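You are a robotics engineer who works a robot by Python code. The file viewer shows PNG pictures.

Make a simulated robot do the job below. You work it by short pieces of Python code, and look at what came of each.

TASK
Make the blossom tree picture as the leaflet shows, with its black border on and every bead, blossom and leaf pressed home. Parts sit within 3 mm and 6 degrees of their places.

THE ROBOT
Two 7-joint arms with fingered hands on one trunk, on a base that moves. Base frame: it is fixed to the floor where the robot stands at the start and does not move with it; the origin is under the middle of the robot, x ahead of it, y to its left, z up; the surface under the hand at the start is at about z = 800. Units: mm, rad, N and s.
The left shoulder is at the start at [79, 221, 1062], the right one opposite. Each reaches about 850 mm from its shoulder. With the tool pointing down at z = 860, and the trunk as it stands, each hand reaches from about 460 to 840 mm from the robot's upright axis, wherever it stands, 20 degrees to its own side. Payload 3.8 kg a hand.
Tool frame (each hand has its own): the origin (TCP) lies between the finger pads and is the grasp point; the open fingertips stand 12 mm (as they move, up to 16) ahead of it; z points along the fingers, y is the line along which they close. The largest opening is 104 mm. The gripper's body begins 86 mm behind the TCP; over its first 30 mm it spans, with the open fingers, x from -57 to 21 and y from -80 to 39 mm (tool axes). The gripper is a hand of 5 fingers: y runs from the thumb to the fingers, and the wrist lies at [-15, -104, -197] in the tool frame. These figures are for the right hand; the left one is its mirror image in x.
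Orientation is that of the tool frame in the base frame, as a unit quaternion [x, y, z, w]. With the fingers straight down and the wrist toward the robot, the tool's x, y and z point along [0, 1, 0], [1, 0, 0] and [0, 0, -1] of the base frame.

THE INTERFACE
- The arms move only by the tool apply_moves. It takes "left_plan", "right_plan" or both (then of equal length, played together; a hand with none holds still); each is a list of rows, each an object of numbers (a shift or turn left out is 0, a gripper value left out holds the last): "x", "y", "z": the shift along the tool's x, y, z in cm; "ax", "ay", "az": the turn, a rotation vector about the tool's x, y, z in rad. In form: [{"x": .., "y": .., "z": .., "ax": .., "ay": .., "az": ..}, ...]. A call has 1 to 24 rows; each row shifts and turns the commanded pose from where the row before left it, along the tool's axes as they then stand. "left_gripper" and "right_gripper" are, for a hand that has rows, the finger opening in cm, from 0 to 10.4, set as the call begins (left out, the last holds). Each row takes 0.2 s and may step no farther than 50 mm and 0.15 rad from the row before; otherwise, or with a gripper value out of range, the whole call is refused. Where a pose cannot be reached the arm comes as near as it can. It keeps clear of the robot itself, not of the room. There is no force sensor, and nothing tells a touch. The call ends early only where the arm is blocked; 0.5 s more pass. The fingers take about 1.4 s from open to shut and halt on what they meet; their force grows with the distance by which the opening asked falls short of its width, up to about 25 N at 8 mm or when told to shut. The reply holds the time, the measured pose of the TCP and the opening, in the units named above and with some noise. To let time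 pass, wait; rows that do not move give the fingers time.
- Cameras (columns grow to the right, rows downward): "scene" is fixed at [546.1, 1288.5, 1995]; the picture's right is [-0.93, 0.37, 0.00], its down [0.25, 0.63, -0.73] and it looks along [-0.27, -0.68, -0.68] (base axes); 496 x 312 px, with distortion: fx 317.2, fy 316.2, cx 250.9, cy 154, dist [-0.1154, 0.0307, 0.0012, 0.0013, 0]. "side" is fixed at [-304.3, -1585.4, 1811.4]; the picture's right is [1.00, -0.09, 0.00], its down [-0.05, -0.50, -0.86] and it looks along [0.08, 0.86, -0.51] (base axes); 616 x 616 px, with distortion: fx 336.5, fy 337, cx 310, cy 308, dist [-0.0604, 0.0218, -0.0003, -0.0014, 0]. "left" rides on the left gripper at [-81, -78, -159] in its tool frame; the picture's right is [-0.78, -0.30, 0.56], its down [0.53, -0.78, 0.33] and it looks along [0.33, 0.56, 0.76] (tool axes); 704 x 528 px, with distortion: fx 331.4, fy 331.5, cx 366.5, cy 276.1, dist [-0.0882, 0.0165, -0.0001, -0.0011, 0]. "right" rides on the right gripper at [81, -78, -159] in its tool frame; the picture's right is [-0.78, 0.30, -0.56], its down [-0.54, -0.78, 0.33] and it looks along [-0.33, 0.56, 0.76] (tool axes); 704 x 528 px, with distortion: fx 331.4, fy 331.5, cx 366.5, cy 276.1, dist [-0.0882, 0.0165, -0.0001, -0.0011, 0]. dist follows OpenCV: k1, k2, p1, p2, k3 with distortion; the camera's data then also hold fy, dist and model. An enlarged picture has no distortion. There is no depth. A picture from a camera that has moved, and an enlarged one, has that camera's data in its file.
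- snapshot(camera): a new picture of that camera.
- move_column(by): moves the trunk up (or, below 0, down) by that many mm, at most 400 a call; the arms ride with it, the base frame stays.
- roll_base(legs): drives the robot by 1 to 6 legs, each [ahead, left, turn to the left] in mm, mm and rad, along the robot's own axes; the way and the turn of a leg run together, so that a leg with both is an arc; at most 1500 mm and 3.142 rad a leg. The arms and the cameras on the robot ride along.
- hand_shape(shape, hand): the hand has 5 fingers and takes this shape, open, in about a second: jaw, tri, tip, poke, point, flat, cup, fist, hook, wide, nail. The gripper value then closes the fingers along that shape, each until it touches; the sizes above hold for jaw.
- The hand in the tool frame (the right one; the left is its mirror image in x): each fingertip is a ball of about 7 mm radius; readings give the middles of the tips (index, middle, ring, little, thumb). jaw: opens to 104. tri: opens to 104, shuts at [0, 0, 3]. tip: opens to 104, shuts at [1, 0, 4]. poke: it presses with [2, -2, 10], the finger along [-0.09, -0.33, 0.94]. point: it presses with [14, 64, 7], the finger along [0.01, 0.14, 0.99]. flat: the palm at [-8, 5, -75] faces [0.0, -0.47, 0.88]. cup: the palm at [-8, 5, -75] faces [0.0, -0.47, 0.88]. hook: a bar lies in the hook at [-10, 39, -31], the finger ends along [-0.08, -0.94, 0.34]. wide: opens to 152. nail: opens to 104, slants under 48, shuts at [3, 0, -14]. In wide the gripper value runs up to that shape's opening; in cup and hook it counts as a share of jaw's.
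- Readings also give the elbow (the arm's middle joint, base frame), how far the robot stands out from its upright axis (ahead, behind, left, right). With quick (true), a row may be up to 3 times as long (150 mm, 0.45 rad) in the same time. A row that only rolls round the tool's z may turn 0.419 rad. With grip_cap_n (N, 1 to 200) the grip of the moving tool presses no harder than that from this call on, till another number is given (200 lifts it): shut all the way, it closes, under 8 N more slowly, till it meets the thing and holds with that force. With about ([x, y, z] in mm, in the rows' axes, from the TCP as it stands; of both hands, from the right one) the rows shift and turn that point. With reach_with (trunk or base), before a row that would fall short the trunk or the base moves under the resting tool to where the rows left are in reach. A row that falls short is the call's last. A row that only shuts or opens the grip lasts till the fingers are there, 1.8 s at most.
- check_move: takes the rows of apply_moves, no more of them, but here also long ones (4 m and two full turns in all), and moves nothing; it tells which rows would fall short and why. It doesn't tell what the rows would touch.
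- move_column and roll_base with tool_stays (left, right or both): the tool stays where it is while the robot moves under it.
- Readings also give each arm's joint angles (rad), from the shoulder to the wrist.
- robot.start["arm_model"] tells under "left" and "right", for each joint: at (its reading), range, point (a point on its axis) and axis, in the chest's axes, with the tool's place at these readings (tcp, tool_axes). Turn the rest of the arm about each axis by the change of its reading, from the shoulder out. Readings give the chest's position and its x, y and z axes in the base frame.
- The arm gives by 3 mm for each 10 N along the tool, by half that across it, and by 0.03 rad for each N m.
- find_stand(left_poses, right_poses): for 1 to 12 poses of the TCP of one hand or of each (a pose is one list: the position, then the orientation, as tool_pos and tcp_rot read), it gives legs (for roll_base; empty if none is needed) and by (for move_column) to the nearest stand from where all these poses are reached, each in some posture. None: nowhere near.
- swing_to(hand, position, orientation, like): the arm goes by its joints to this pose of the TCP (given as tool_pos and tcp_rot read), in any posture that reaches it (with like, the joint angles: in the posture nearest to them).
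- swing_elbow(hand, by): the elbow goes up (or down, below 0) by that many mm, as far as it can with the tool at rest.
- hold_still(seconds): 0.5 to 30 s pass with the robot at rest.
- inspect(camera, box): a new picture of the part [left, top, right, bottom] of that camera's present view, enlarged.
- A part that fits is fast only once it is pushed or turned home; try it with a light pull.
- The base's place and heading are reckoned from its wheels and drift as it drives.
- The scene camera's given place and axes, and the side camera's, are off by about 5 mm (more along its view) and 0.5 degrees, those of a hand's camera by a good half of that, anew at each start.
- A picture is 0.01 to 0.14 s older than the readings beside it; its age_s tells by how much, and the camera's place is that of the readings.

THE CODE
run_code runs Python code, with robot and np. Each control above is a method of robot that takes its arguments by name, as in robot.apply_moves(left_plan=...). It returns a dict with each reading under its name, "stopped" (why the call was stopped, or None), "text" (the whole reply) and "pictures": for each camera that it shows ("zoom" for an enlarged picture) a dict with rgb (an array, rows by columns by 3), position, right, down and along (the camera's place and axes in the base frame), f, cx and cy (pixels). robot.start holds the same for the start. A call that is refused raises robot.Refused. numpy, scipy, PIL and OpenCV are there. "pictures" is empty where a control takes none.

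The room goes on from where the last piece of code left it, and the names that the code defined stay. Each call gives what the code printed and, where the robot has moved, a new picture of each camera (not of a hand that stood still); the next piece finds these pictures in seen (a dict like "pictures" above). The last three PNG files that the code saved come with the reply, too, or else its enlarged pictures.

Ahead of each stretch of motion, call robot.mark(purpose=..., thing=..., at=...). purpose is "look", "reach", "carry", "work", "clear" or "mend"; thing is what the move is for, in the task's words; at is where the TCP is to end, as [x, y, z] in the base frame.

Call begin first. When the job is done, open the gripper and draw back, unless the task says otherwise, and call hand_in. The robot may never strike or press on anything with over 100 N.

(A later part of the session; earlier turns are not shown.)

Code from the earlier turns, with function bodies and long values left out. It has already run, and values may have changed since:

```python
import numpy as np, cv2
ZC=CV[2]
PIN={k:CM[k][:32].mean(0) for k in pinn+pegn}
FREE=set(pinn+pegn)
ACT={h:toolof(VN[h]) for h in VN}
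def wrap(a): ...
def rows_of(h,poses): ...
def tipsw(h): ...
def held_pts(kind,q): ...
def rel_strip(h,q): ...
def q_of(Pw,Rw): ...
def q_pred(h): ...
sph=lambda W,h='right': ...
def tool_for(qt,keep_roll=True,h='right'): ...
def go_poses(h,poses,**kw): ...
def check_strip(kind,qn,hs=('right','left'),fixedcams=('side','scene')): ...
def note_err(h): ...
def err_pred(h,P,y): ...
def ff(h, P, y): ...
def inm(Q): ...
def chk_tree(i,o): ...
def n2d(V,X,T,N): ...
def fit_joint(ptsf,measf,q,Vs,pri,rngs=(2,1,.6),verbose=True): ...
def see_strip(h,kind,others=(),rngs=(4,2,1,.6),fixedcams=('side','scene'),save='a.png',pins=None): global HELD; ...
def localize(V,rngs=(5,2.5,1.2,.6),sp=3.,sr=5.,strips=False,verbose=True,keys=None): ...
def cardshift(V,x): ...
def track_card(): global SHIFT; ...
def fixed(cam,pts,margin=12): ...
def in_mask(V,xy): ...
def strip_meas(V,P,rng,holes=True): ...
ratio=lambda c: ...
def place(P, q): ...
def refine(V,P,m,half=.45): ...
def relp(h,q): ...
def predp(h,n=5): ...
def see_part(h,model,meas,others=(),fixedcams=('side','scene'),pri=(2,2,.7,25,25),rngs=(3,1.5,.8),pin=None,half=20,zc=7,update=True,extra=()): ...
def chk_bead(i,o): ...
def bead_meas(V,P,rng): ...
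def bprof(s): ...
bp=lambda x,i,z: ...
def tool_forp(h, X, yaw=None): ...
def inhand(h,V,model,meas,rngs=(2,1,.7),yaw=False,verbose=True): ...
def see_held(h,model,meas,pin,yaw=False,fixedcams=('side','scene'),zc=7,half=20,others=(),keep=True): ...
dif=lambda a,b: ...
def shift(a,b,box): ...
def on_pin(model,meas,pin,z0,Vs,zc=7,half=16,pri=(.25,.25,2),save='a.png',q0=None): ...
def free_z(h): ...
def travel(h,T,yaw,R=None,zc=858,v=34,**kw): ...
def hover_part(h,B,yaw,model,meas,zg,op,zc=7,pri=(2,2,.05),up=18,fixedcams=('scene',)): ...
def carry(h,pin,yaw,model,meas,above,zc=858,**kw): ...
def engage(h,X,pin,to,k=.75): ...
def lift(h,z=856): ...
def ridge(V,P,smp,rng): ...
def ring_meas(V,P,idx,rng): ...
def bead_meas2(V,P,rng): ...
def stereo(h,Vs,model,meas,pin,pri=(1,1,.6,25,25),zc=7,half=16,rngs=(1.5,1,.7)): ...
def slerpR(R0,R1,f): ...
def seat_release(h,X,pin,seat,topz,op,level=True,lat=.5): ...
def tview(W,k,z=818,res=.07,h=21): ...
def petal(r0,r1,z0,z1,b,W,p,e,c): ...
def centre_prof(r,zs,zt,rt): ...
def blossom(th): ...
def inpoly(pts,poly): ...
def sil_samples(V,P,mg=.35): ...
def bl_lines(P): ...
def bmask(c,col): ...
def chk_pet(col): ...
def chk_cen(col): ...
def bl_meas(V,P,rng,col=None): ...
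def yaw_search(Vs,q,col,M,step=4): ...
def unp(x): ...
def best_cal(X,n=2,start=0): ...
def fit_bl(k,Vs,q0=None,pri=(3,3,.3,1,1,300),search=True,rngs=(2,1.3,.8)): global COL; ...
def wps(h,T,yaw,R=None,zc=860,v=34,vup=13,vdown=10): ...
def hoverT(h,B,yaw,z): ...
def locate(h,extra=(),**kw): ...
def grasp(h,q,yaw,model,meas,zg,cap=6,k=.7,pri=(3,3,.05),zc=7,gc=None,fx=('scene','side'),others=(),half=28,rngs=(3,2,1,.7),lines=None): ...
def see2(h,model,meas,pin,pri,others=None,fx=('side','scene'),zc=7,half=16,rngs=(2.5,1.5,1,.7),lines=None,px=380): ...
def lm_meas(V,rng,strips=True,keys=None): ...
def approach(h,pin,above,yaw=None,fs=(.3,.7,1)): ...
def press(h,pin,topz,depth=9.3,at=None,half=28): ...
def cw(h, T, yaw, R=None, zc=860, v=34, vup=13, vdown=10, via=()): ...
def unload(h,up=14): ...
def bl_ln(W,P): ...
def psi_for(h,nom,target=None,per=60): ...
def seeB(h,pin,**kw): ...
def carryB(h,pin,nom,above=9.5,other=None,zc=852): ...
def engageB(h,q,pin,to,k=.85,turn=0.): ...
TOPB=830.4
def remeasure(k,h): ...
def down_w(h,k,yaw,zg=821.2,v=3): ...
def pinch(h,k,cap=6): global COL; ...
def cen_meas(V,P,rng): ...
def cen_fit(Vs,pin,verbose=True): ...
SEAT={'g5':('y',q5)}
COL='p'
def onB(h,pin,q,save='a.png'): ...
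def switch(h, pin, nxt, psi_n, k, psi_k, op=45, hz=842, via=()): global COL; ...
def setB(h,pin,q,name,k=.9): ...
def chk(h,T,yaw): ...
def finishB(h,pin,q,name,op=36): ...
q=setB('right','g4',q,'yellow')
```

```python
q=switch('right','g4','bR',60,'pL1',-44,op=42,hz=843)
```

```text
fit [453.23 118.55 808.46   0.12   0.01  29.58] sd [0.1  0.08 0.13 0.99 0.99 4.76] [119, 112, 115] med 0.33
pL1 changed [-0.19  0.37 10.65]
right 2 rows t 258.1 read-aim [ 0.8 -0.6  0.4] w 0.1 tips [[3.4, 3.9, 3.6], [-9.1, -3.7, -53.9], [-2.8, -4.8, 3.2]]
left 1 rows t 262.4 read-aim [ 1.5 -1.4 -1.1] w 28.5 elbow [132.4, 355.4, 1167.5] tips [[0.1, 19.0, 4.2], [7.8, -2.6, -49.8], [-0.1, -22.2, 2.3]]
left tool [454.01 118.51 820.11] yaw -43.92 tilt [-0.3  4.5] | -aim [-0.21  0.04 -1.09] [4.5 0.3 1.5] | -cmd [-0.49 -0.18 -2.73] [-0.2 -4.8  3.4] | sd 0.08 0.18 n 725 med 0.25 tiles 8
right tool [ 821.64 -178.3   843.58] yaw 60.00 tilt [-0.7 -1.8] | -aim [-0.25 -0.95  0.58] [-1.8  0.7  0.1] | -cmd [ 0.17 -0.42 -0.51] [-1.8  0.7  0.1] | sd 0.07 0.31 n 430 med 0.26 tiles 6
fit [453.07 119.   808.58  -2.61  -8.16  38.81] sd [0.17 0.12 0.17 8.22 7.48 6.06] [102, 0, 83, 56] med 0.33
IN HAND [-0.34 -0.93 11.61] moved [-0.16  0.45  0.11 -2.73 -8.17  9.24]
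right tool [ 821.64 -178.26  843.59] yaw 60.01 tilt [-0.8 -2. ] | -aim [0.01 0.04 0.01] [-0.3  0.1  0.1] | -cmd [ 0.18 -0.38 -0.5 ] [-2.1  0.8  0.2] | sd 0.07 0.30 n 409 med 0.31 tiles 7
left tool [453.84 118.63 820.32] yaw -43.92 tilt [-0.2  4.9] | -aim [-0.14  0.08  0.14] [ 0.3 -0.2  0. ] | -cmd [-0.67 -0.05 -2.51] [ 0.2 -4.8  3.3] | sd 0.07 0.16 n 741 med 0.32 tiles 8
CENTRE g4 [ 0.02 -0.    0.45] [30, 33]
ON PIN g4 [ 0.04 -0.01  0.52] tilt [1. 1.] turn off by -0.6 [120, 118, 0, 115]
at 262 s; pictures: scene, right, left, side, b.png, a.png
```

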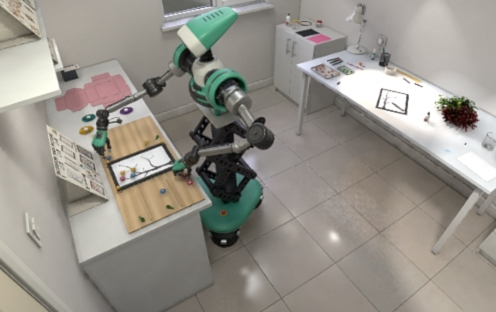

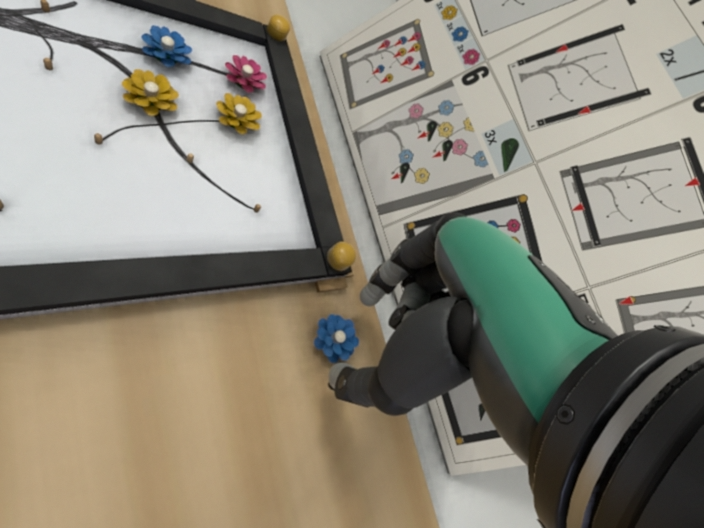

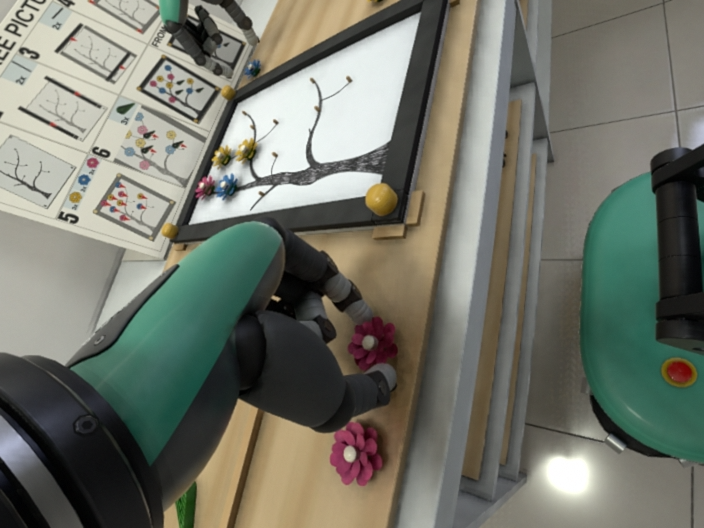

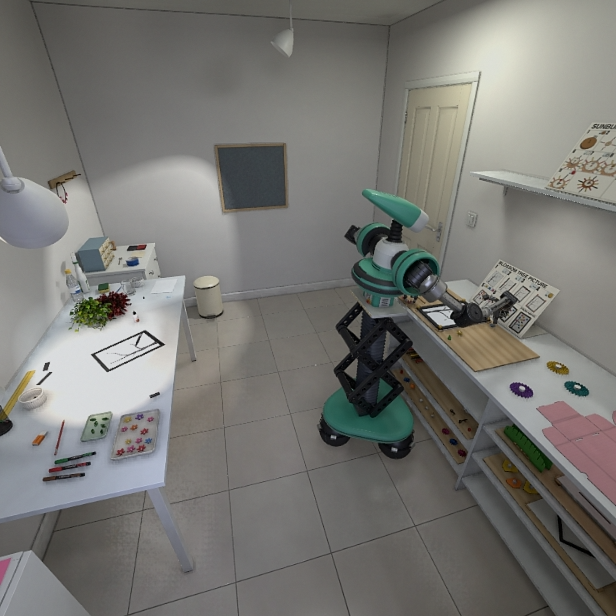

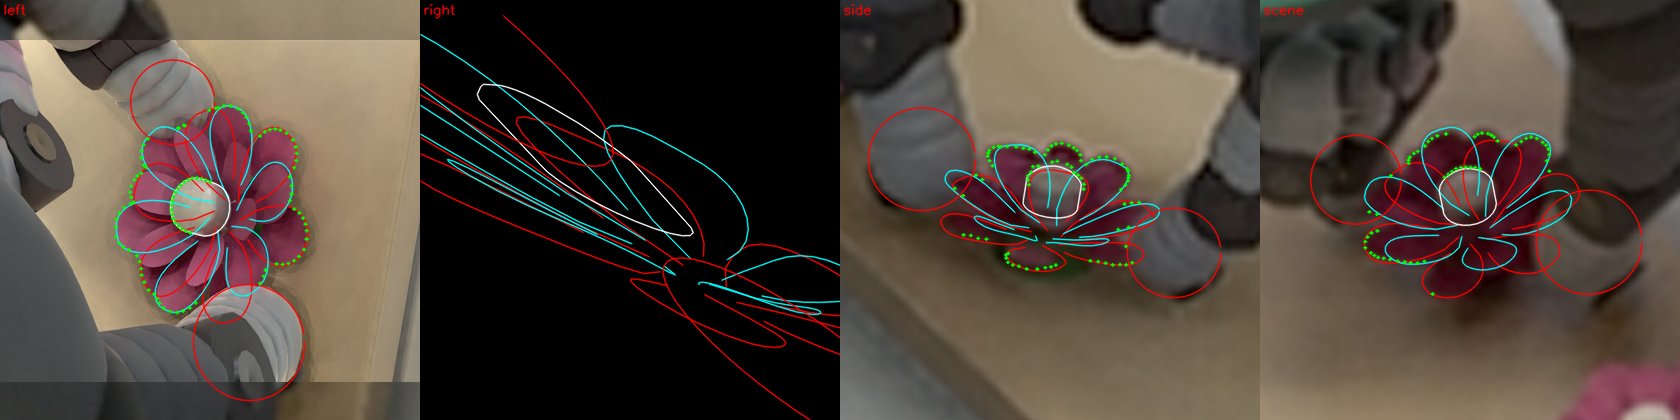

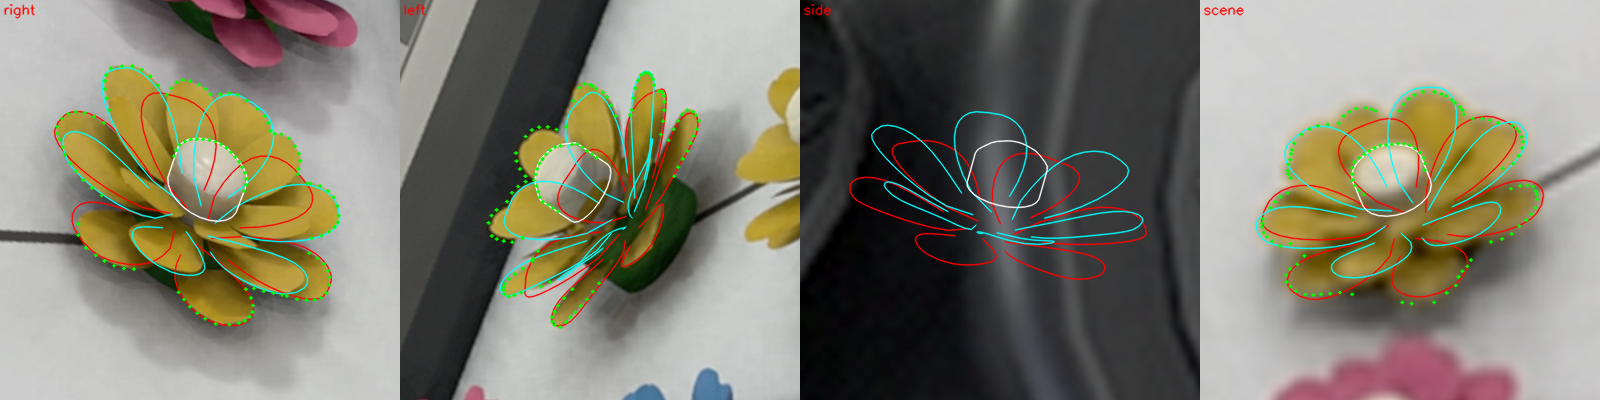

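```python
carryB('left','g6',-5,zc=854)
q=seeB('left','g6');note_err('left')
```

```text
psi -5.928721805359082
left 19 rows t 266.6 read-aim [ 0.5  0.2 -0.2] w 26.0 elbow [346.2, 139.0, 995.8] tips [[0.1, 19.0, 4.2], [8.3, -1.5, -59.2], [0.0, -21.4, 3.5]]
left tool [727.04 -61.85 835.74] yaw -5.90 tilt [-4.7  1.8] | -aim [-0.44 -0.23  0.24] [ 1.4 -6.5  0.5] | -cmd [ 0.33 -0.47 -1.24] [ 1.4 -6.5  0.5] | sd 0.08 0.42 n 279 med 0.33 tiles 8
right tool [ 821.73 -178.27  843.44] yaw 60.02 tilt [-1.2 -1.6] | -aim [ 0.08 -0.   -0.15] [0.4 0.4 0.3] | -cmd [ 0.26 -0.38 -0.65] [-1.6  1.2  0.4] | sd 0.09 0.42 n 285 med 0.35 tiles 7
fit [726.2  -62.29 823.68  -3.28   7.74 711.74] sd [0.08 0.09 0.1  5.05 6.54 4.55] [101, 103, 0, 93] med 0.43
PART - PIN g6 [-0.19 -0.43  9.28] tilt [-3.  8.] yaw 40.8 in hand [-0.54 -0.73 12.08]
turn off by 0.6
at 267 s; pictures: scene, left, side, b.png
```

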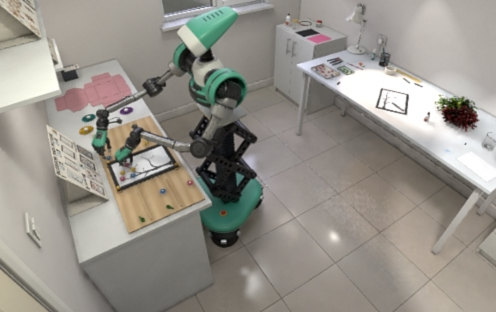

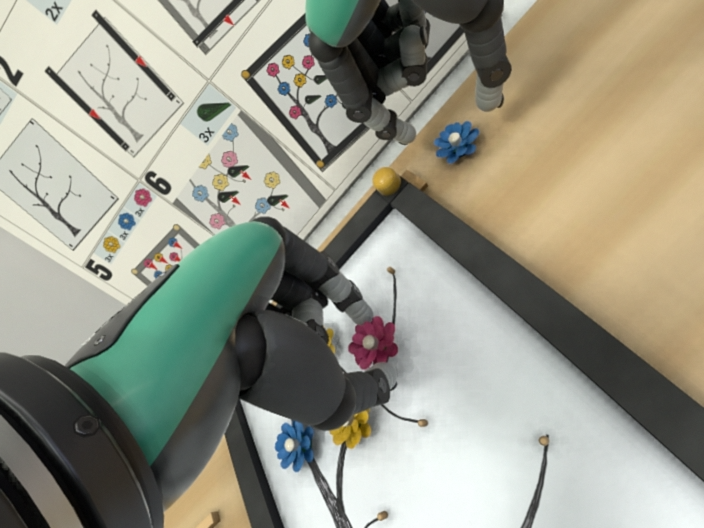

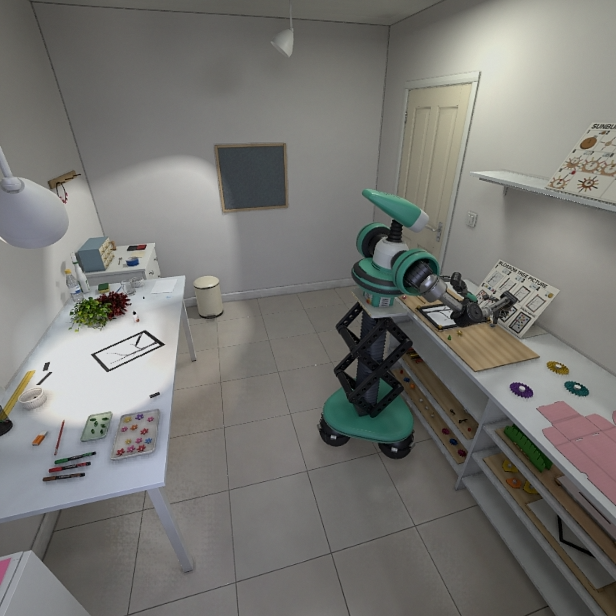

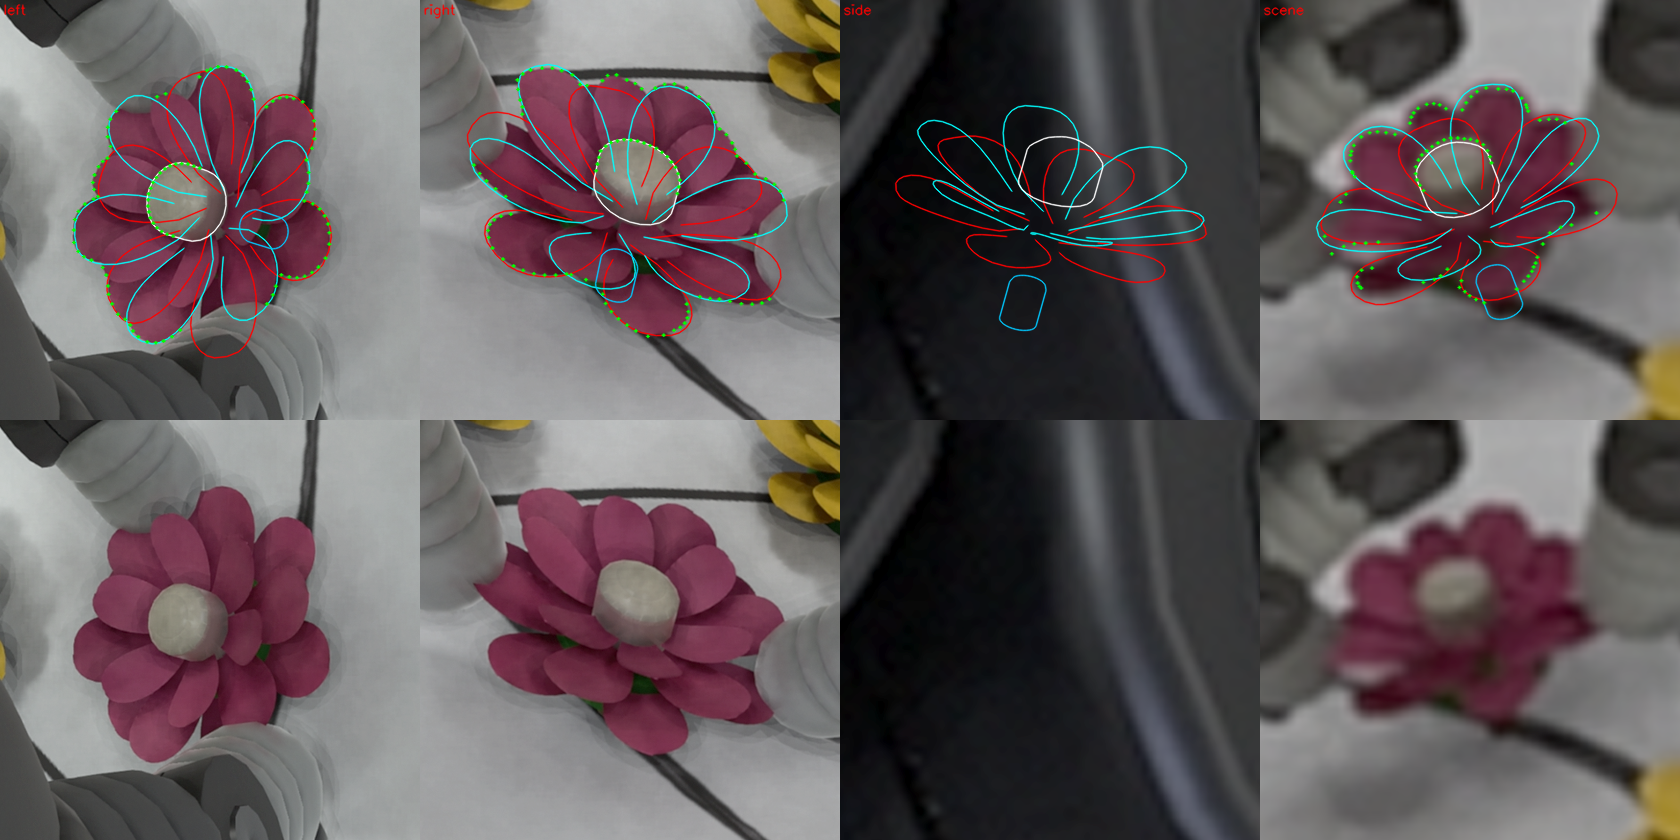

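```python
q=setB('left','g6',q,'pink')
```

```text
left 4 rows t 267.8 read-aim [ 1.9 -1.3  0.9] w 26.0 tips [[0.1, 19.0, 4.2], [8.3, -1.5, -59.2], [0.0, -21.4, 3.5]]
left tool [727.44 -61.78 829.65] yaw -5.92 tilt [-5.1  1.8] | -aim [ 0.23 -0.32  0.58] [ 0.2  0.4 -0.4] | -cmd [ 0.6  -0.77 -0.65] [ 1.4 -6.2  0.1] | sd 0.08 0.42 n 266 med 0.32 tiles 8
right tool [ 821.64 -178.28  843.56] yaw 60.03 tilt [-0.9 -1.6] | -aim [-0.09 -0.02  0.12] [ 0.  -0.3  0.1] | -cmd [ 0.17 -0.4  -0.53] [-1.6  0.9  0.5] | sd 0.09 0.42 n 279 med 0.37 tiles 7
fit [726.66 -62.02 817.5    9.32   2.48 710.54] sd [0.08 0.08 0.1  4.91 6.41 4.25] [100, 104, 0, 94] med 0.41
PART - PIN g6 [ 0.27 -0.16  3.11] tilt [9. 2.] yaw 40.7 in hand [-0.34 -0.68 12.16]
turn off by 0.5
left 2 rows t 268.5 read-aim [0.1 0.2 0.1] w 26.0 tips [[0.1, 19.0, 4.2], [8.3, -1.5, -59.2], [0.0, -21.4, 3.5]]
left 6 rows t 271.0 read-aim [ 0.9 -0.7  0.6] w 36.8 tips [[0.3, 25.9, 3.8], [9.3, -4.3, -48.1], [0.0, -25.7, 1.9]]
left tool [727.28 -61.21 844.22] yaw -5.92 tilt [-4.1  1.7] | -aim [ 0.05  0.33 -0.88] [1.7 4.1 0.1] | -cmd [ 0.56 -0.46 -1.52] [ 3.  -2.2  0.2] | sd 0.09 0.42 n 285 med 0.27 tiles 7
right tool [ 821.8  -178.3   843.35] yaw 60.03 tilt [-1.5 -1.6] | -aim [ 0.16 -0.02 -0.22] [-0.   0.7 -0. ] | -cmd [ 0.33 -0.42 -0.74] [-1.6  1.5  0.5] | sd 0.10 0.40 n 278 med 0.38 tiles 7
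CENTRE g6 [0.27 0.17 0.12] [33, 32]
ON PIN g6 [0.25 0.21 0.09] tilt [-4.  2.] turn off by 0.4 [111, 121, 0, 122]
left 7 rows t 274.1 read-aim [-0.4 -1.5 10.2] w 0.0 tips [[-2.2, 3.4, 4.0], [8.1, -4.1, -53.1], [1.8, -5.6, 3.4]]
left tool [727.58 -62.98 841.59] yaw -5.98 tilt [ 1.5 -2.9] | -aim [ 0.33 -1.57  0.59] [-4.5 -5.6 -1.2] | -cmd [ 0.92 -1.99  8.37] [-1.5 -7.7 -1. ] | sd 0.08 0.40 n 319 med 0.31 tiles 7
PRESS about 33 N, tool z - top 11.2
right tool [ 820.18 -178.29  844.45] yaw 60.04 tilt [ 0.8 -1.6] | -aim [-1.62  0.02  1.11] [-0.  -2.4  0.2] | -cmd [-1.29 -0.4   0.36] [-1.6 -0.8  0.7] | sd 0.09 0.35 n 318 med 0.34 tiles 7
at 274 s; pictures: scene, left, side, b.png, a.png, c.png
```

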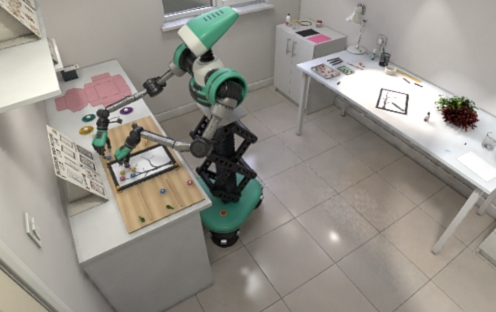

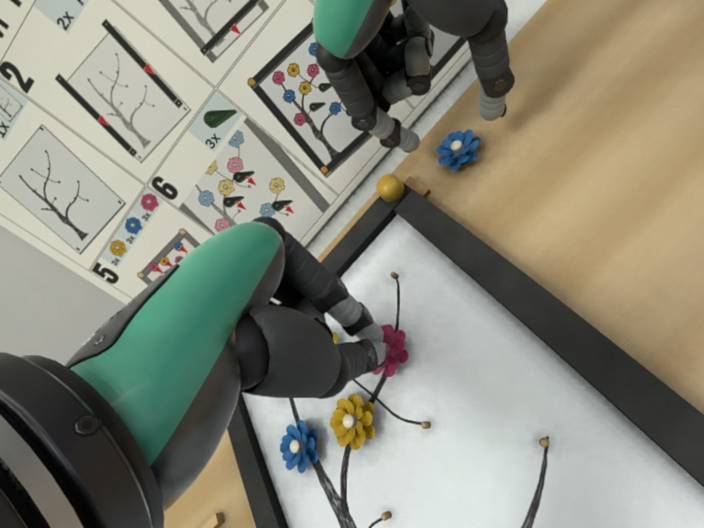

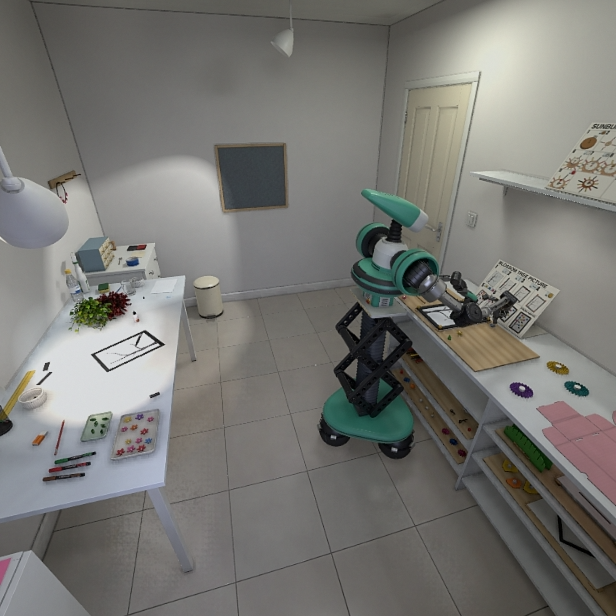

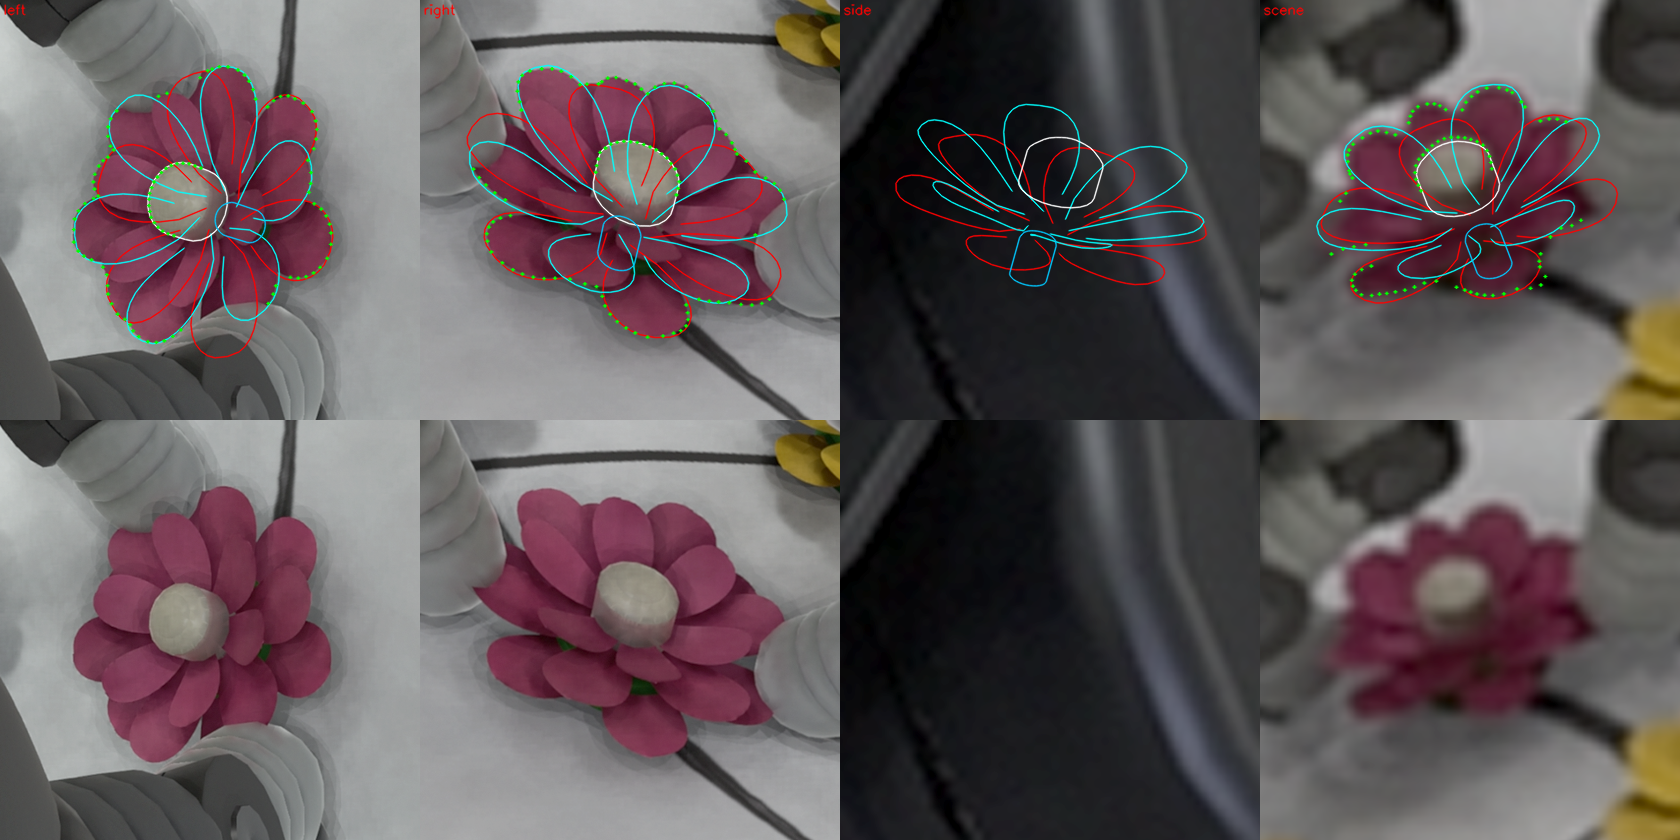

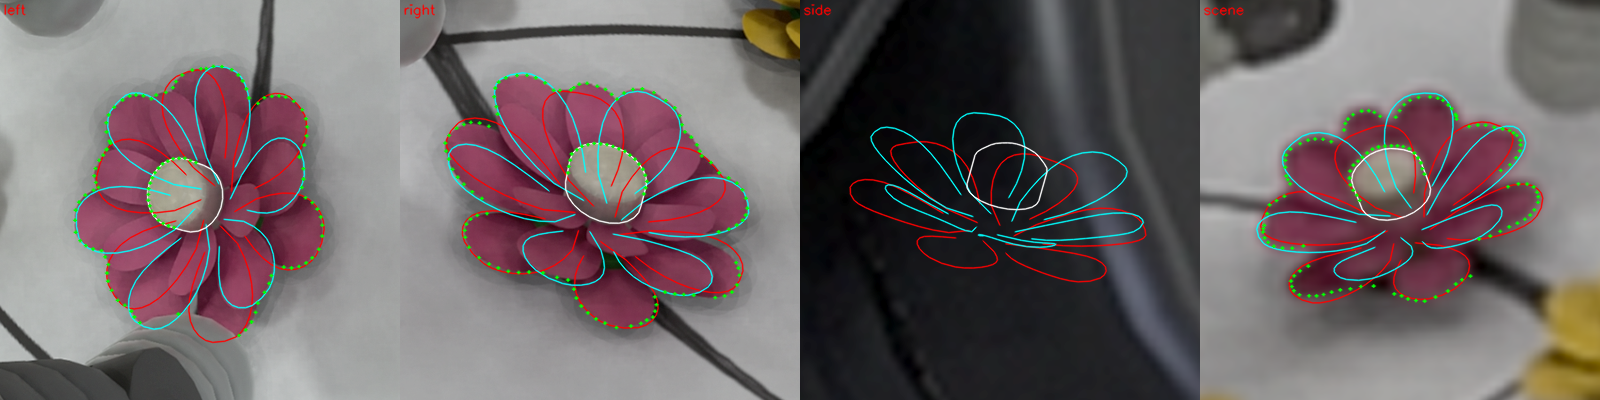

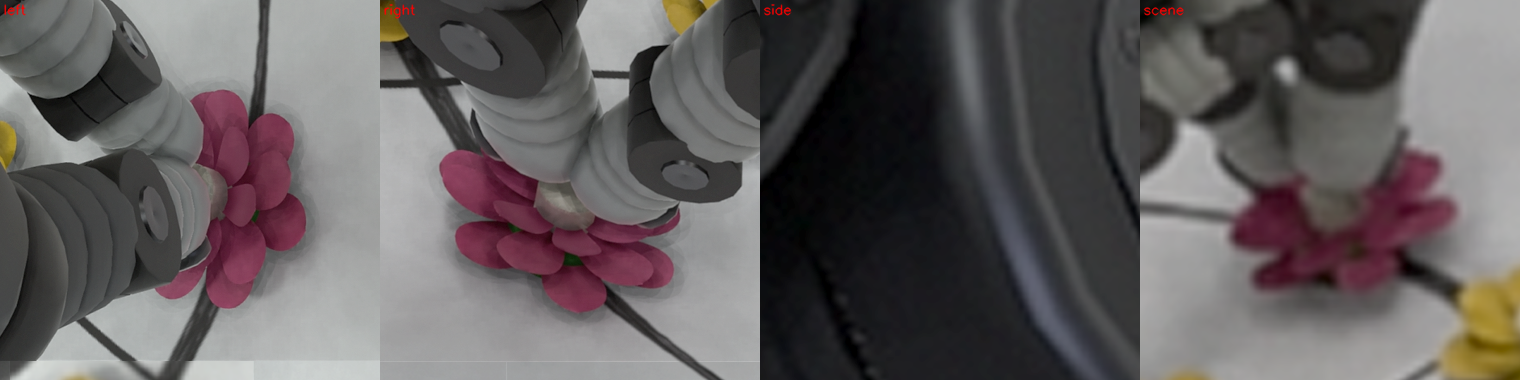

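```python
q=switch('left','g6','pL2',-40,'bR',60,op=44)
```

```text
fit [ 820.58 -177.58  808.51   -0.05   -0.13  239.29] sd [0.11 0.07 0.14 0.99 0.99 4.98] [119, 119, 78] med 0.43
bR changed [-0.39  0.17 -5.22]
left 2 rows t 275.0 read-aim [ 0.6 -0.8  1.4] w 0.0 tips [[-1.9, 1.2, 4.0], [7.7, -4.4, -55.4], [2.2, -8.0, 4.7]]
right 1 rows t 280.3 read-aim [ 0.8  1.6 -1.6] w 25.0 elbow [483.8, -414.7, 1054.7] tips [[0.0, 18.8, 4.0], [-7.9, -3.6, -48.8], [0.3, -21.8, 2.7]]
right tool [ 821.6  -175.8   821.26] yaw 60.00 tilt [-0.6 -2. ] | -aim [0.04 1.6  0.06] [-2.   0.6  0. ] | -cmd [ 0.34  1.15 -0.69] [-3.6  2.2  0.5] | sd 0.08 0.31 n 319 med 0.30 tiles 5
left tool [440.16 178.12 841.27] yaw -39.88 tilt [4.2 1.8] | -aim [ 0.51  1.25 -0.73] [ 1.8 -4.2  2. ] | -cmd [ 0.04  1.28 -2.76] [ 1.8 -4.2  2. ] | sd 0.10 0.20 n 599 med 0.24 tiles 7
fit [ 820.84 -176.24  808.71   30.31   -8.61  268.76] sd [0.11 0.08 0.08 4.86 5.46 5.3 ] [101, 77, 41, 85] med 0.45
IN HAND [ 0.44 -0.76 12.52] moved [ 0.26  1.33  0.2  30.36 -8.49 29.47]
left tool [440.12 178.22 841.32] yaw -39.89 tilt [4.2 1.7] | -aim [-0.05  0.09  0.06] [-0.1 -0.  -0.2] | -cmd [-0.    1.37 -2.7 ] [ 1.7 -4.2  1.9] | sd 0.10 0.20 n 626 med 0.28 tiles 7
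right tool [ 821.58 -175.82  821.29] yaw 59.99 tilt [-0.4 -2. ] | -aim [-0.03 -0.05  0.06] [-0.1 -0.2 -0.2] | -cmd [ 0.32  1.13 -0.65] [-3.6  2.   0.4] | sd 0.08 0.32 n 329 med 0.34 tiles 5
CENTRE g6 [ 0.01 -0.01  0.42] [32, 31]
ON PIN g6 [-0.08 -0.08  0.5 ] tilt [-3.  5.] turn off by 0.2 [123, 123, 0, 118]
at 280 s; pictures: scene, right, left, side, b.png, a.png
```

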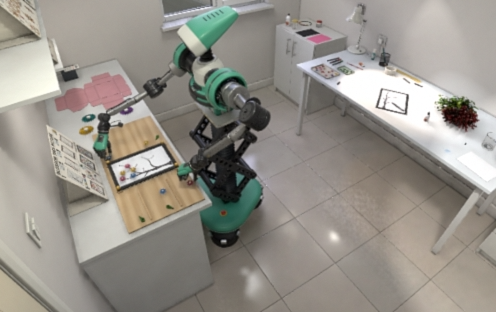

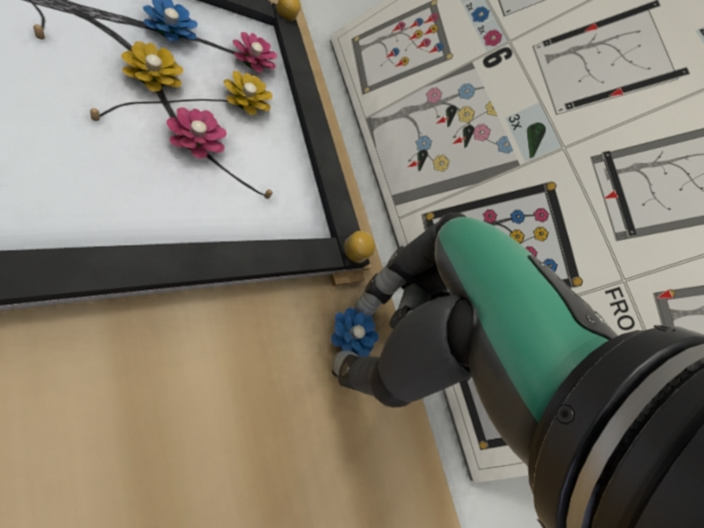

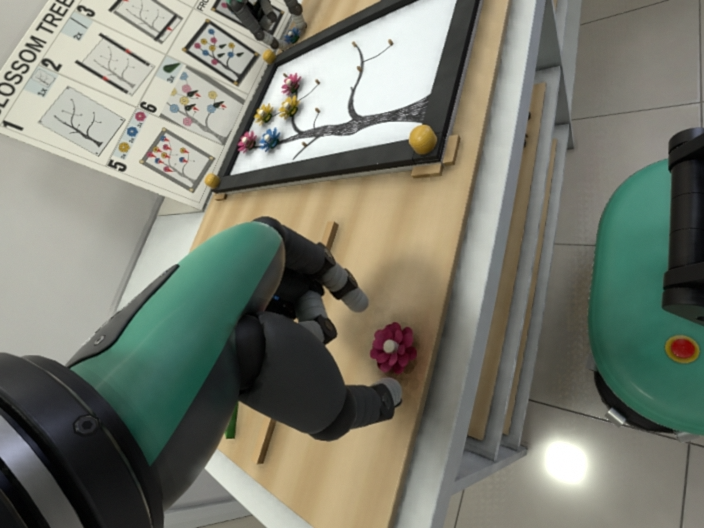

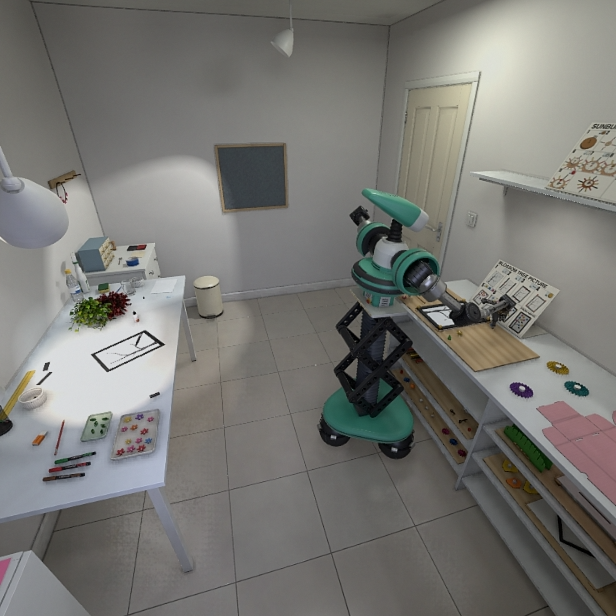

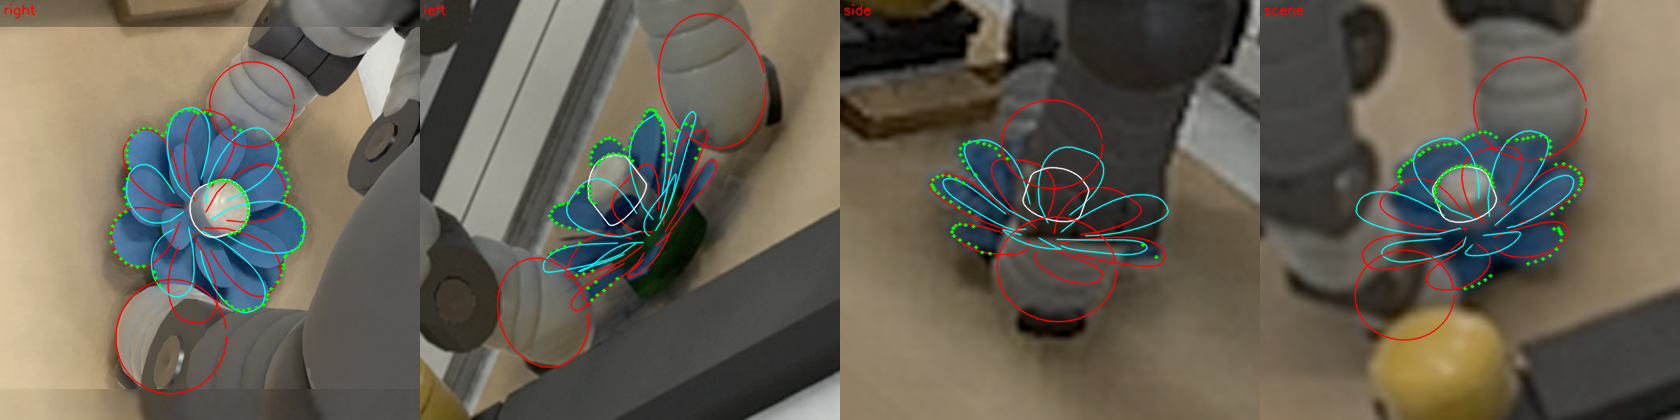

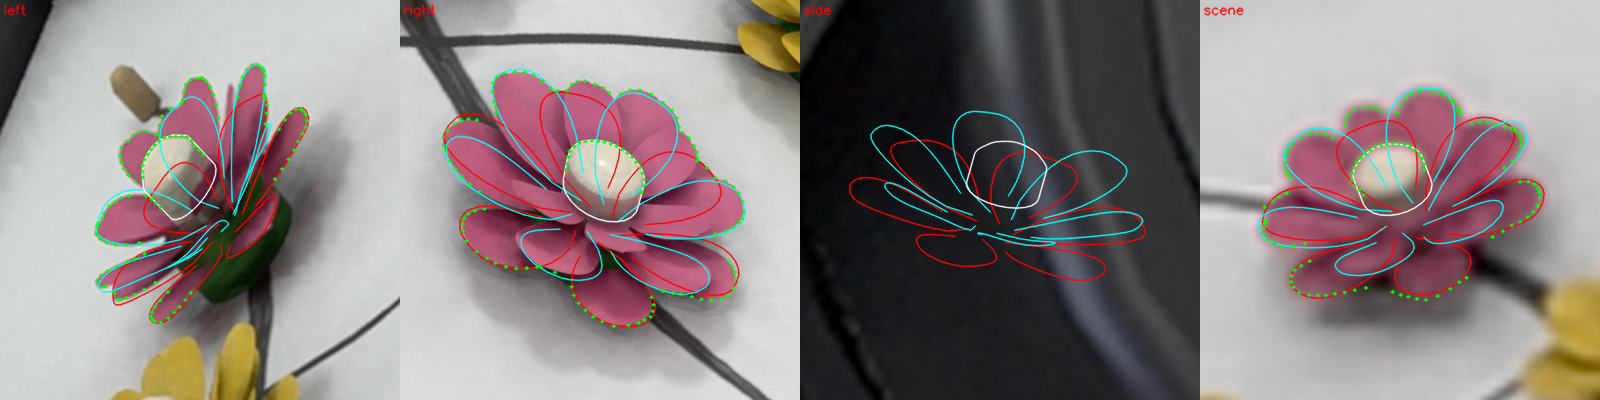

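```python
carryB('right','g7',26,zc=858)
q=seeB('right','g7');note_err('right')
```

```text
psi 24.824376682775224
right 13 rows t 283.3 read-aim [ 0.6 -0.3 -0.3] w 22.8 elbow [467.4, -386.8, 1019.9] tips [[0.0, 18.8, 4.0], [-7.3, -1.9, -59.0], [-0.5, -20.8, 3.5]]
right tool [771.19 -89.89 835.76] yaw 25.08 tilt [-26.2 -21.9] | -aim [ 0.74 -0.2  -0.63] [-0.8  0.2  4.5] | -cmd [ 1.72  0.92 -1.28] [-0.8  0.2  4.5] | sd 0.09 0.46 n 271 med 0.52 tiles 7
left tool [440.08 178.18 841.27] yaw -39.88 tilt [4.1 1.6] | -aim [-0.03 -0.03 -0.05] [-0.1  0.1  0.3] | -cmd [-0.04  1.34 -2.75] [ 1.6 -4.1  2.1] | sd 0.10 0.21 n 585 med 0.28 tiles 7
fit [ 769.8   -90.58  823.73  -31.91   16.72 -365.9 ] sd [0.12 0.08 0.09 5.58 6.04 5.76] [97, 86, 52, 72] med 0.45
PART - PIN g7 [ 0.56 -0.72  9.33] tilt [-32.  17.] yaw -21.0 in hand [ 0.07 -1.14 12.1 ]
turn off by -1.2
at 283 s; pictures: scene, right, side, b.png
```

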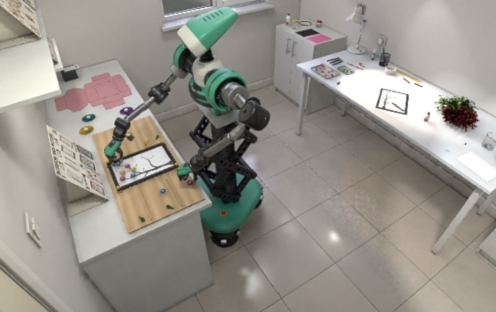

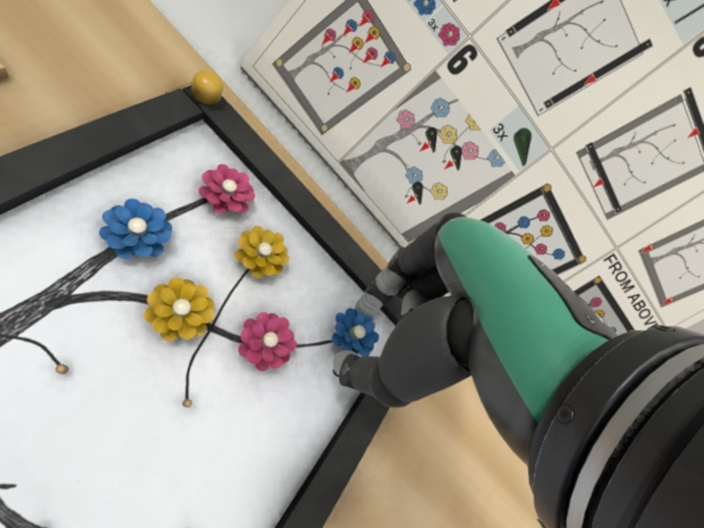

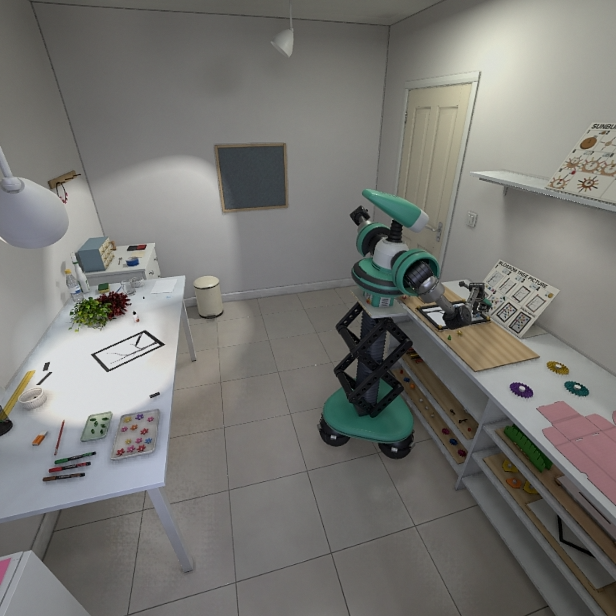

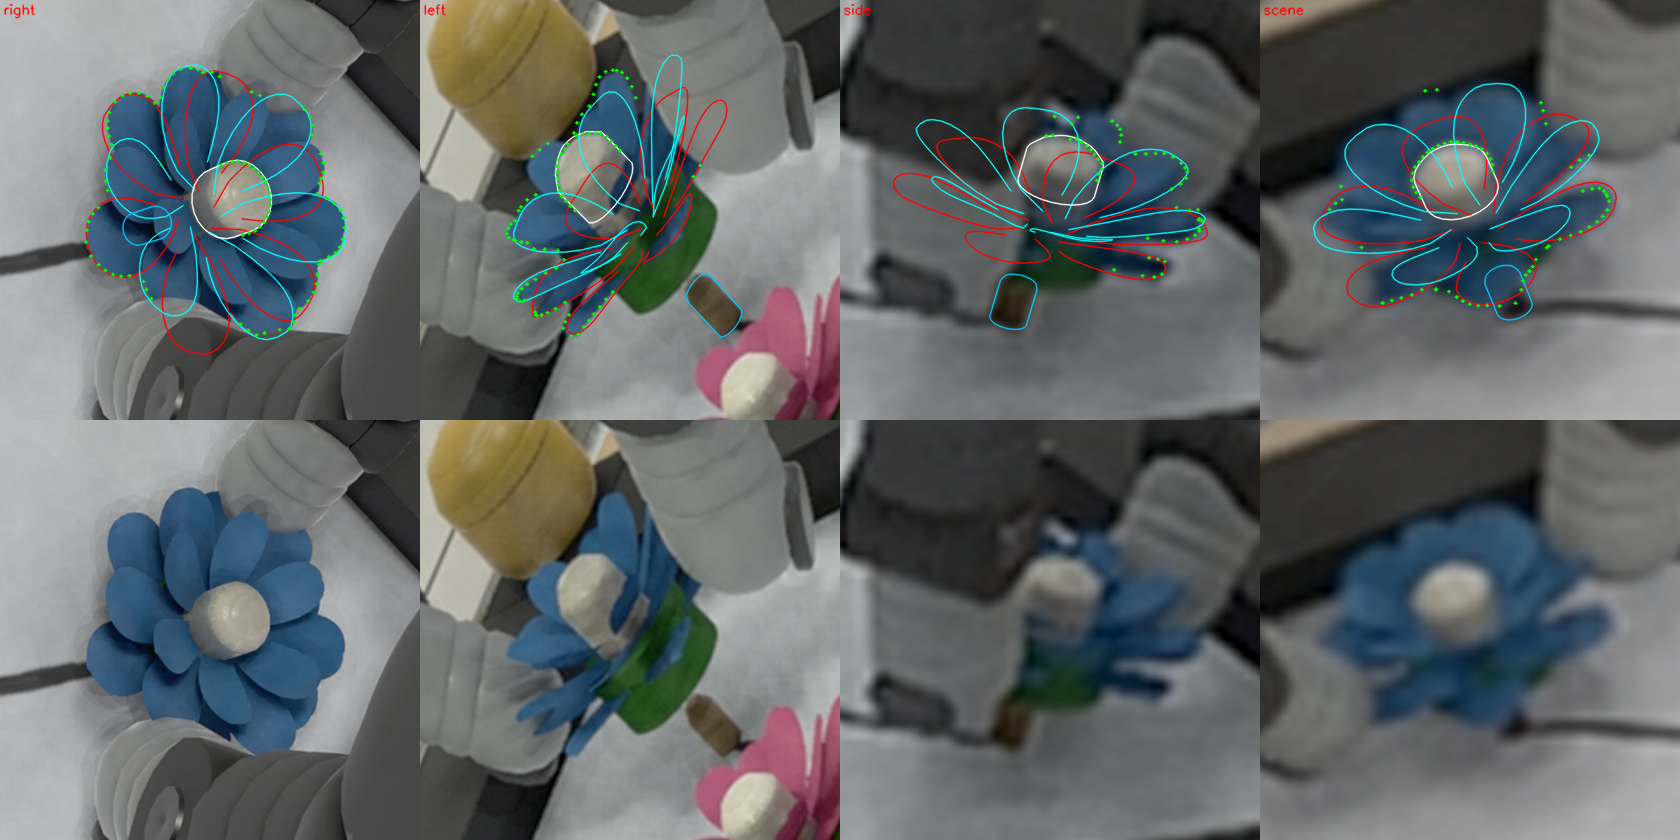

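```python
q=setB('right','g7',q,'blue')
```

```text
right 4 rows t 284.4 read-aim [-0.5  0.5  0.3] w 22.6 tips [[0.0, 18.8, 4.0], [-7.3, -1.9, -59.0], [-0.5, -20.8, 3.5]]
right tool [770.37 -89.27 829.32] yaw 25.07 tilt [-26.4 -21.9] | -aim [-0.31 -0.02  0.27] [ 0.1  0.3 -0. ] | -cmd [ 1.39  0.89 -0.99] [-0.8  0.4  4.4] | sd 0.08 0.44 n 270 med 0.54 tiles 7
left tool [440.08 178.14 841.3 ] yaw -39.87 tilt [3.9 1.6] | -aim [-0.   -0.05  0.03] [0.  0.2 0.1] | -cmd [-0.04  1.29 -2.73] [ 1.6 -3.9  2.2] | sd 0.11 0.23 n 573 med 0.25 tiles 7
fit [ 768.89  -89.96  817.37  -40.46   20.51 -359.64] sd [0.12 0.08 0.09 5.13 6.39 5.48] [99, 91, 54, 94] med 0.37
PART - PIN g7 [-0.35 -0.1   2.98] tilt [-40.  21.] yaw -20.6 in hand [ 0.1  -1.23 12.01]
turn off by -0.8
right 2 rows t 285.0 read-aim [-0.2  0.6  1.2] w 22.6 tips [[0.0, 18.8, 4.0], [-7.3, -1.9, -59.0], [-0.5, -20.8, 3.5]]
right 6 rows t 287.4 read-aim [-0.7 -0.4  1. ] w 35.7 tips [[0.8, 24.8, 4.1], [-9.2, -3.3, -47.0], [0.4, -26.9, 3.0]]
right tool [769.04 -90.44 845.4 ] yaw 25.01 tilt [-8.2 -3.9] | -aim [-1.01 -0.28  0.3 ] [-3.9  8.2 -0.9] | -cmd [ 0.39  0.62 -0.67] [-4.8  8.5  3.5] | sd 0.09 0.45 n 287 med 0.53 tiles 6
left tool [440.04 178.11 841.39] yaw -39.87 tilt [4.  1.9] | -aim [-0.05 -0.02  0.09] [ 0.2 -0.   0. ] | -cmd [-0.08  1.27 -2.64] [ 1.9 -4.   2.2] | sd 0.11 0.24 n 567 med 0.23 tiles 7
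CENTRE g7 [-0.33 -0.01  0.37] [32, 31]
ON PIN g7 [-0.19 -0.17  0.58] tilt [-18. -12.] turn off by 0.1 [115, 114, 74, 118]
right 7 rows t 290.3 read-aim [-0.3  1.5 10. ] w 0.0 tips [[2.1, 4.9, 3.6], [-9.1, -4.0, -50.6], [-1.4, -8.1, 4.2]]
right tool [769.81 -88.65 841.68] yaw 25.11 tilt [-2.8  3.7] | -aim [0.17 1.62 0.68] [ 7.6 -5.4  1.7] | -cmd [0.44 2.17 9.3 ] [2.8 3.1 5.2] | sd 0.09 0.45 n 280 med 0.45 tiles 6
PRESS about 33 N, tool z - top 11.3
left tool [438.22 177.77 841.87] yaw -39.87 tilt [6.1 2. ] | -aim [-1.82 -0.34  0.48] [ 0.1 -2.1  0. ] | -cmd [-1.9   0.93 -2.16] [ 2.  -6.1  2.2] | sd 0.11 0.23 n 589 med 0.21 tiles 7
at 291 s; pictures: scene, right, side, b.png, a.png, c.png
```

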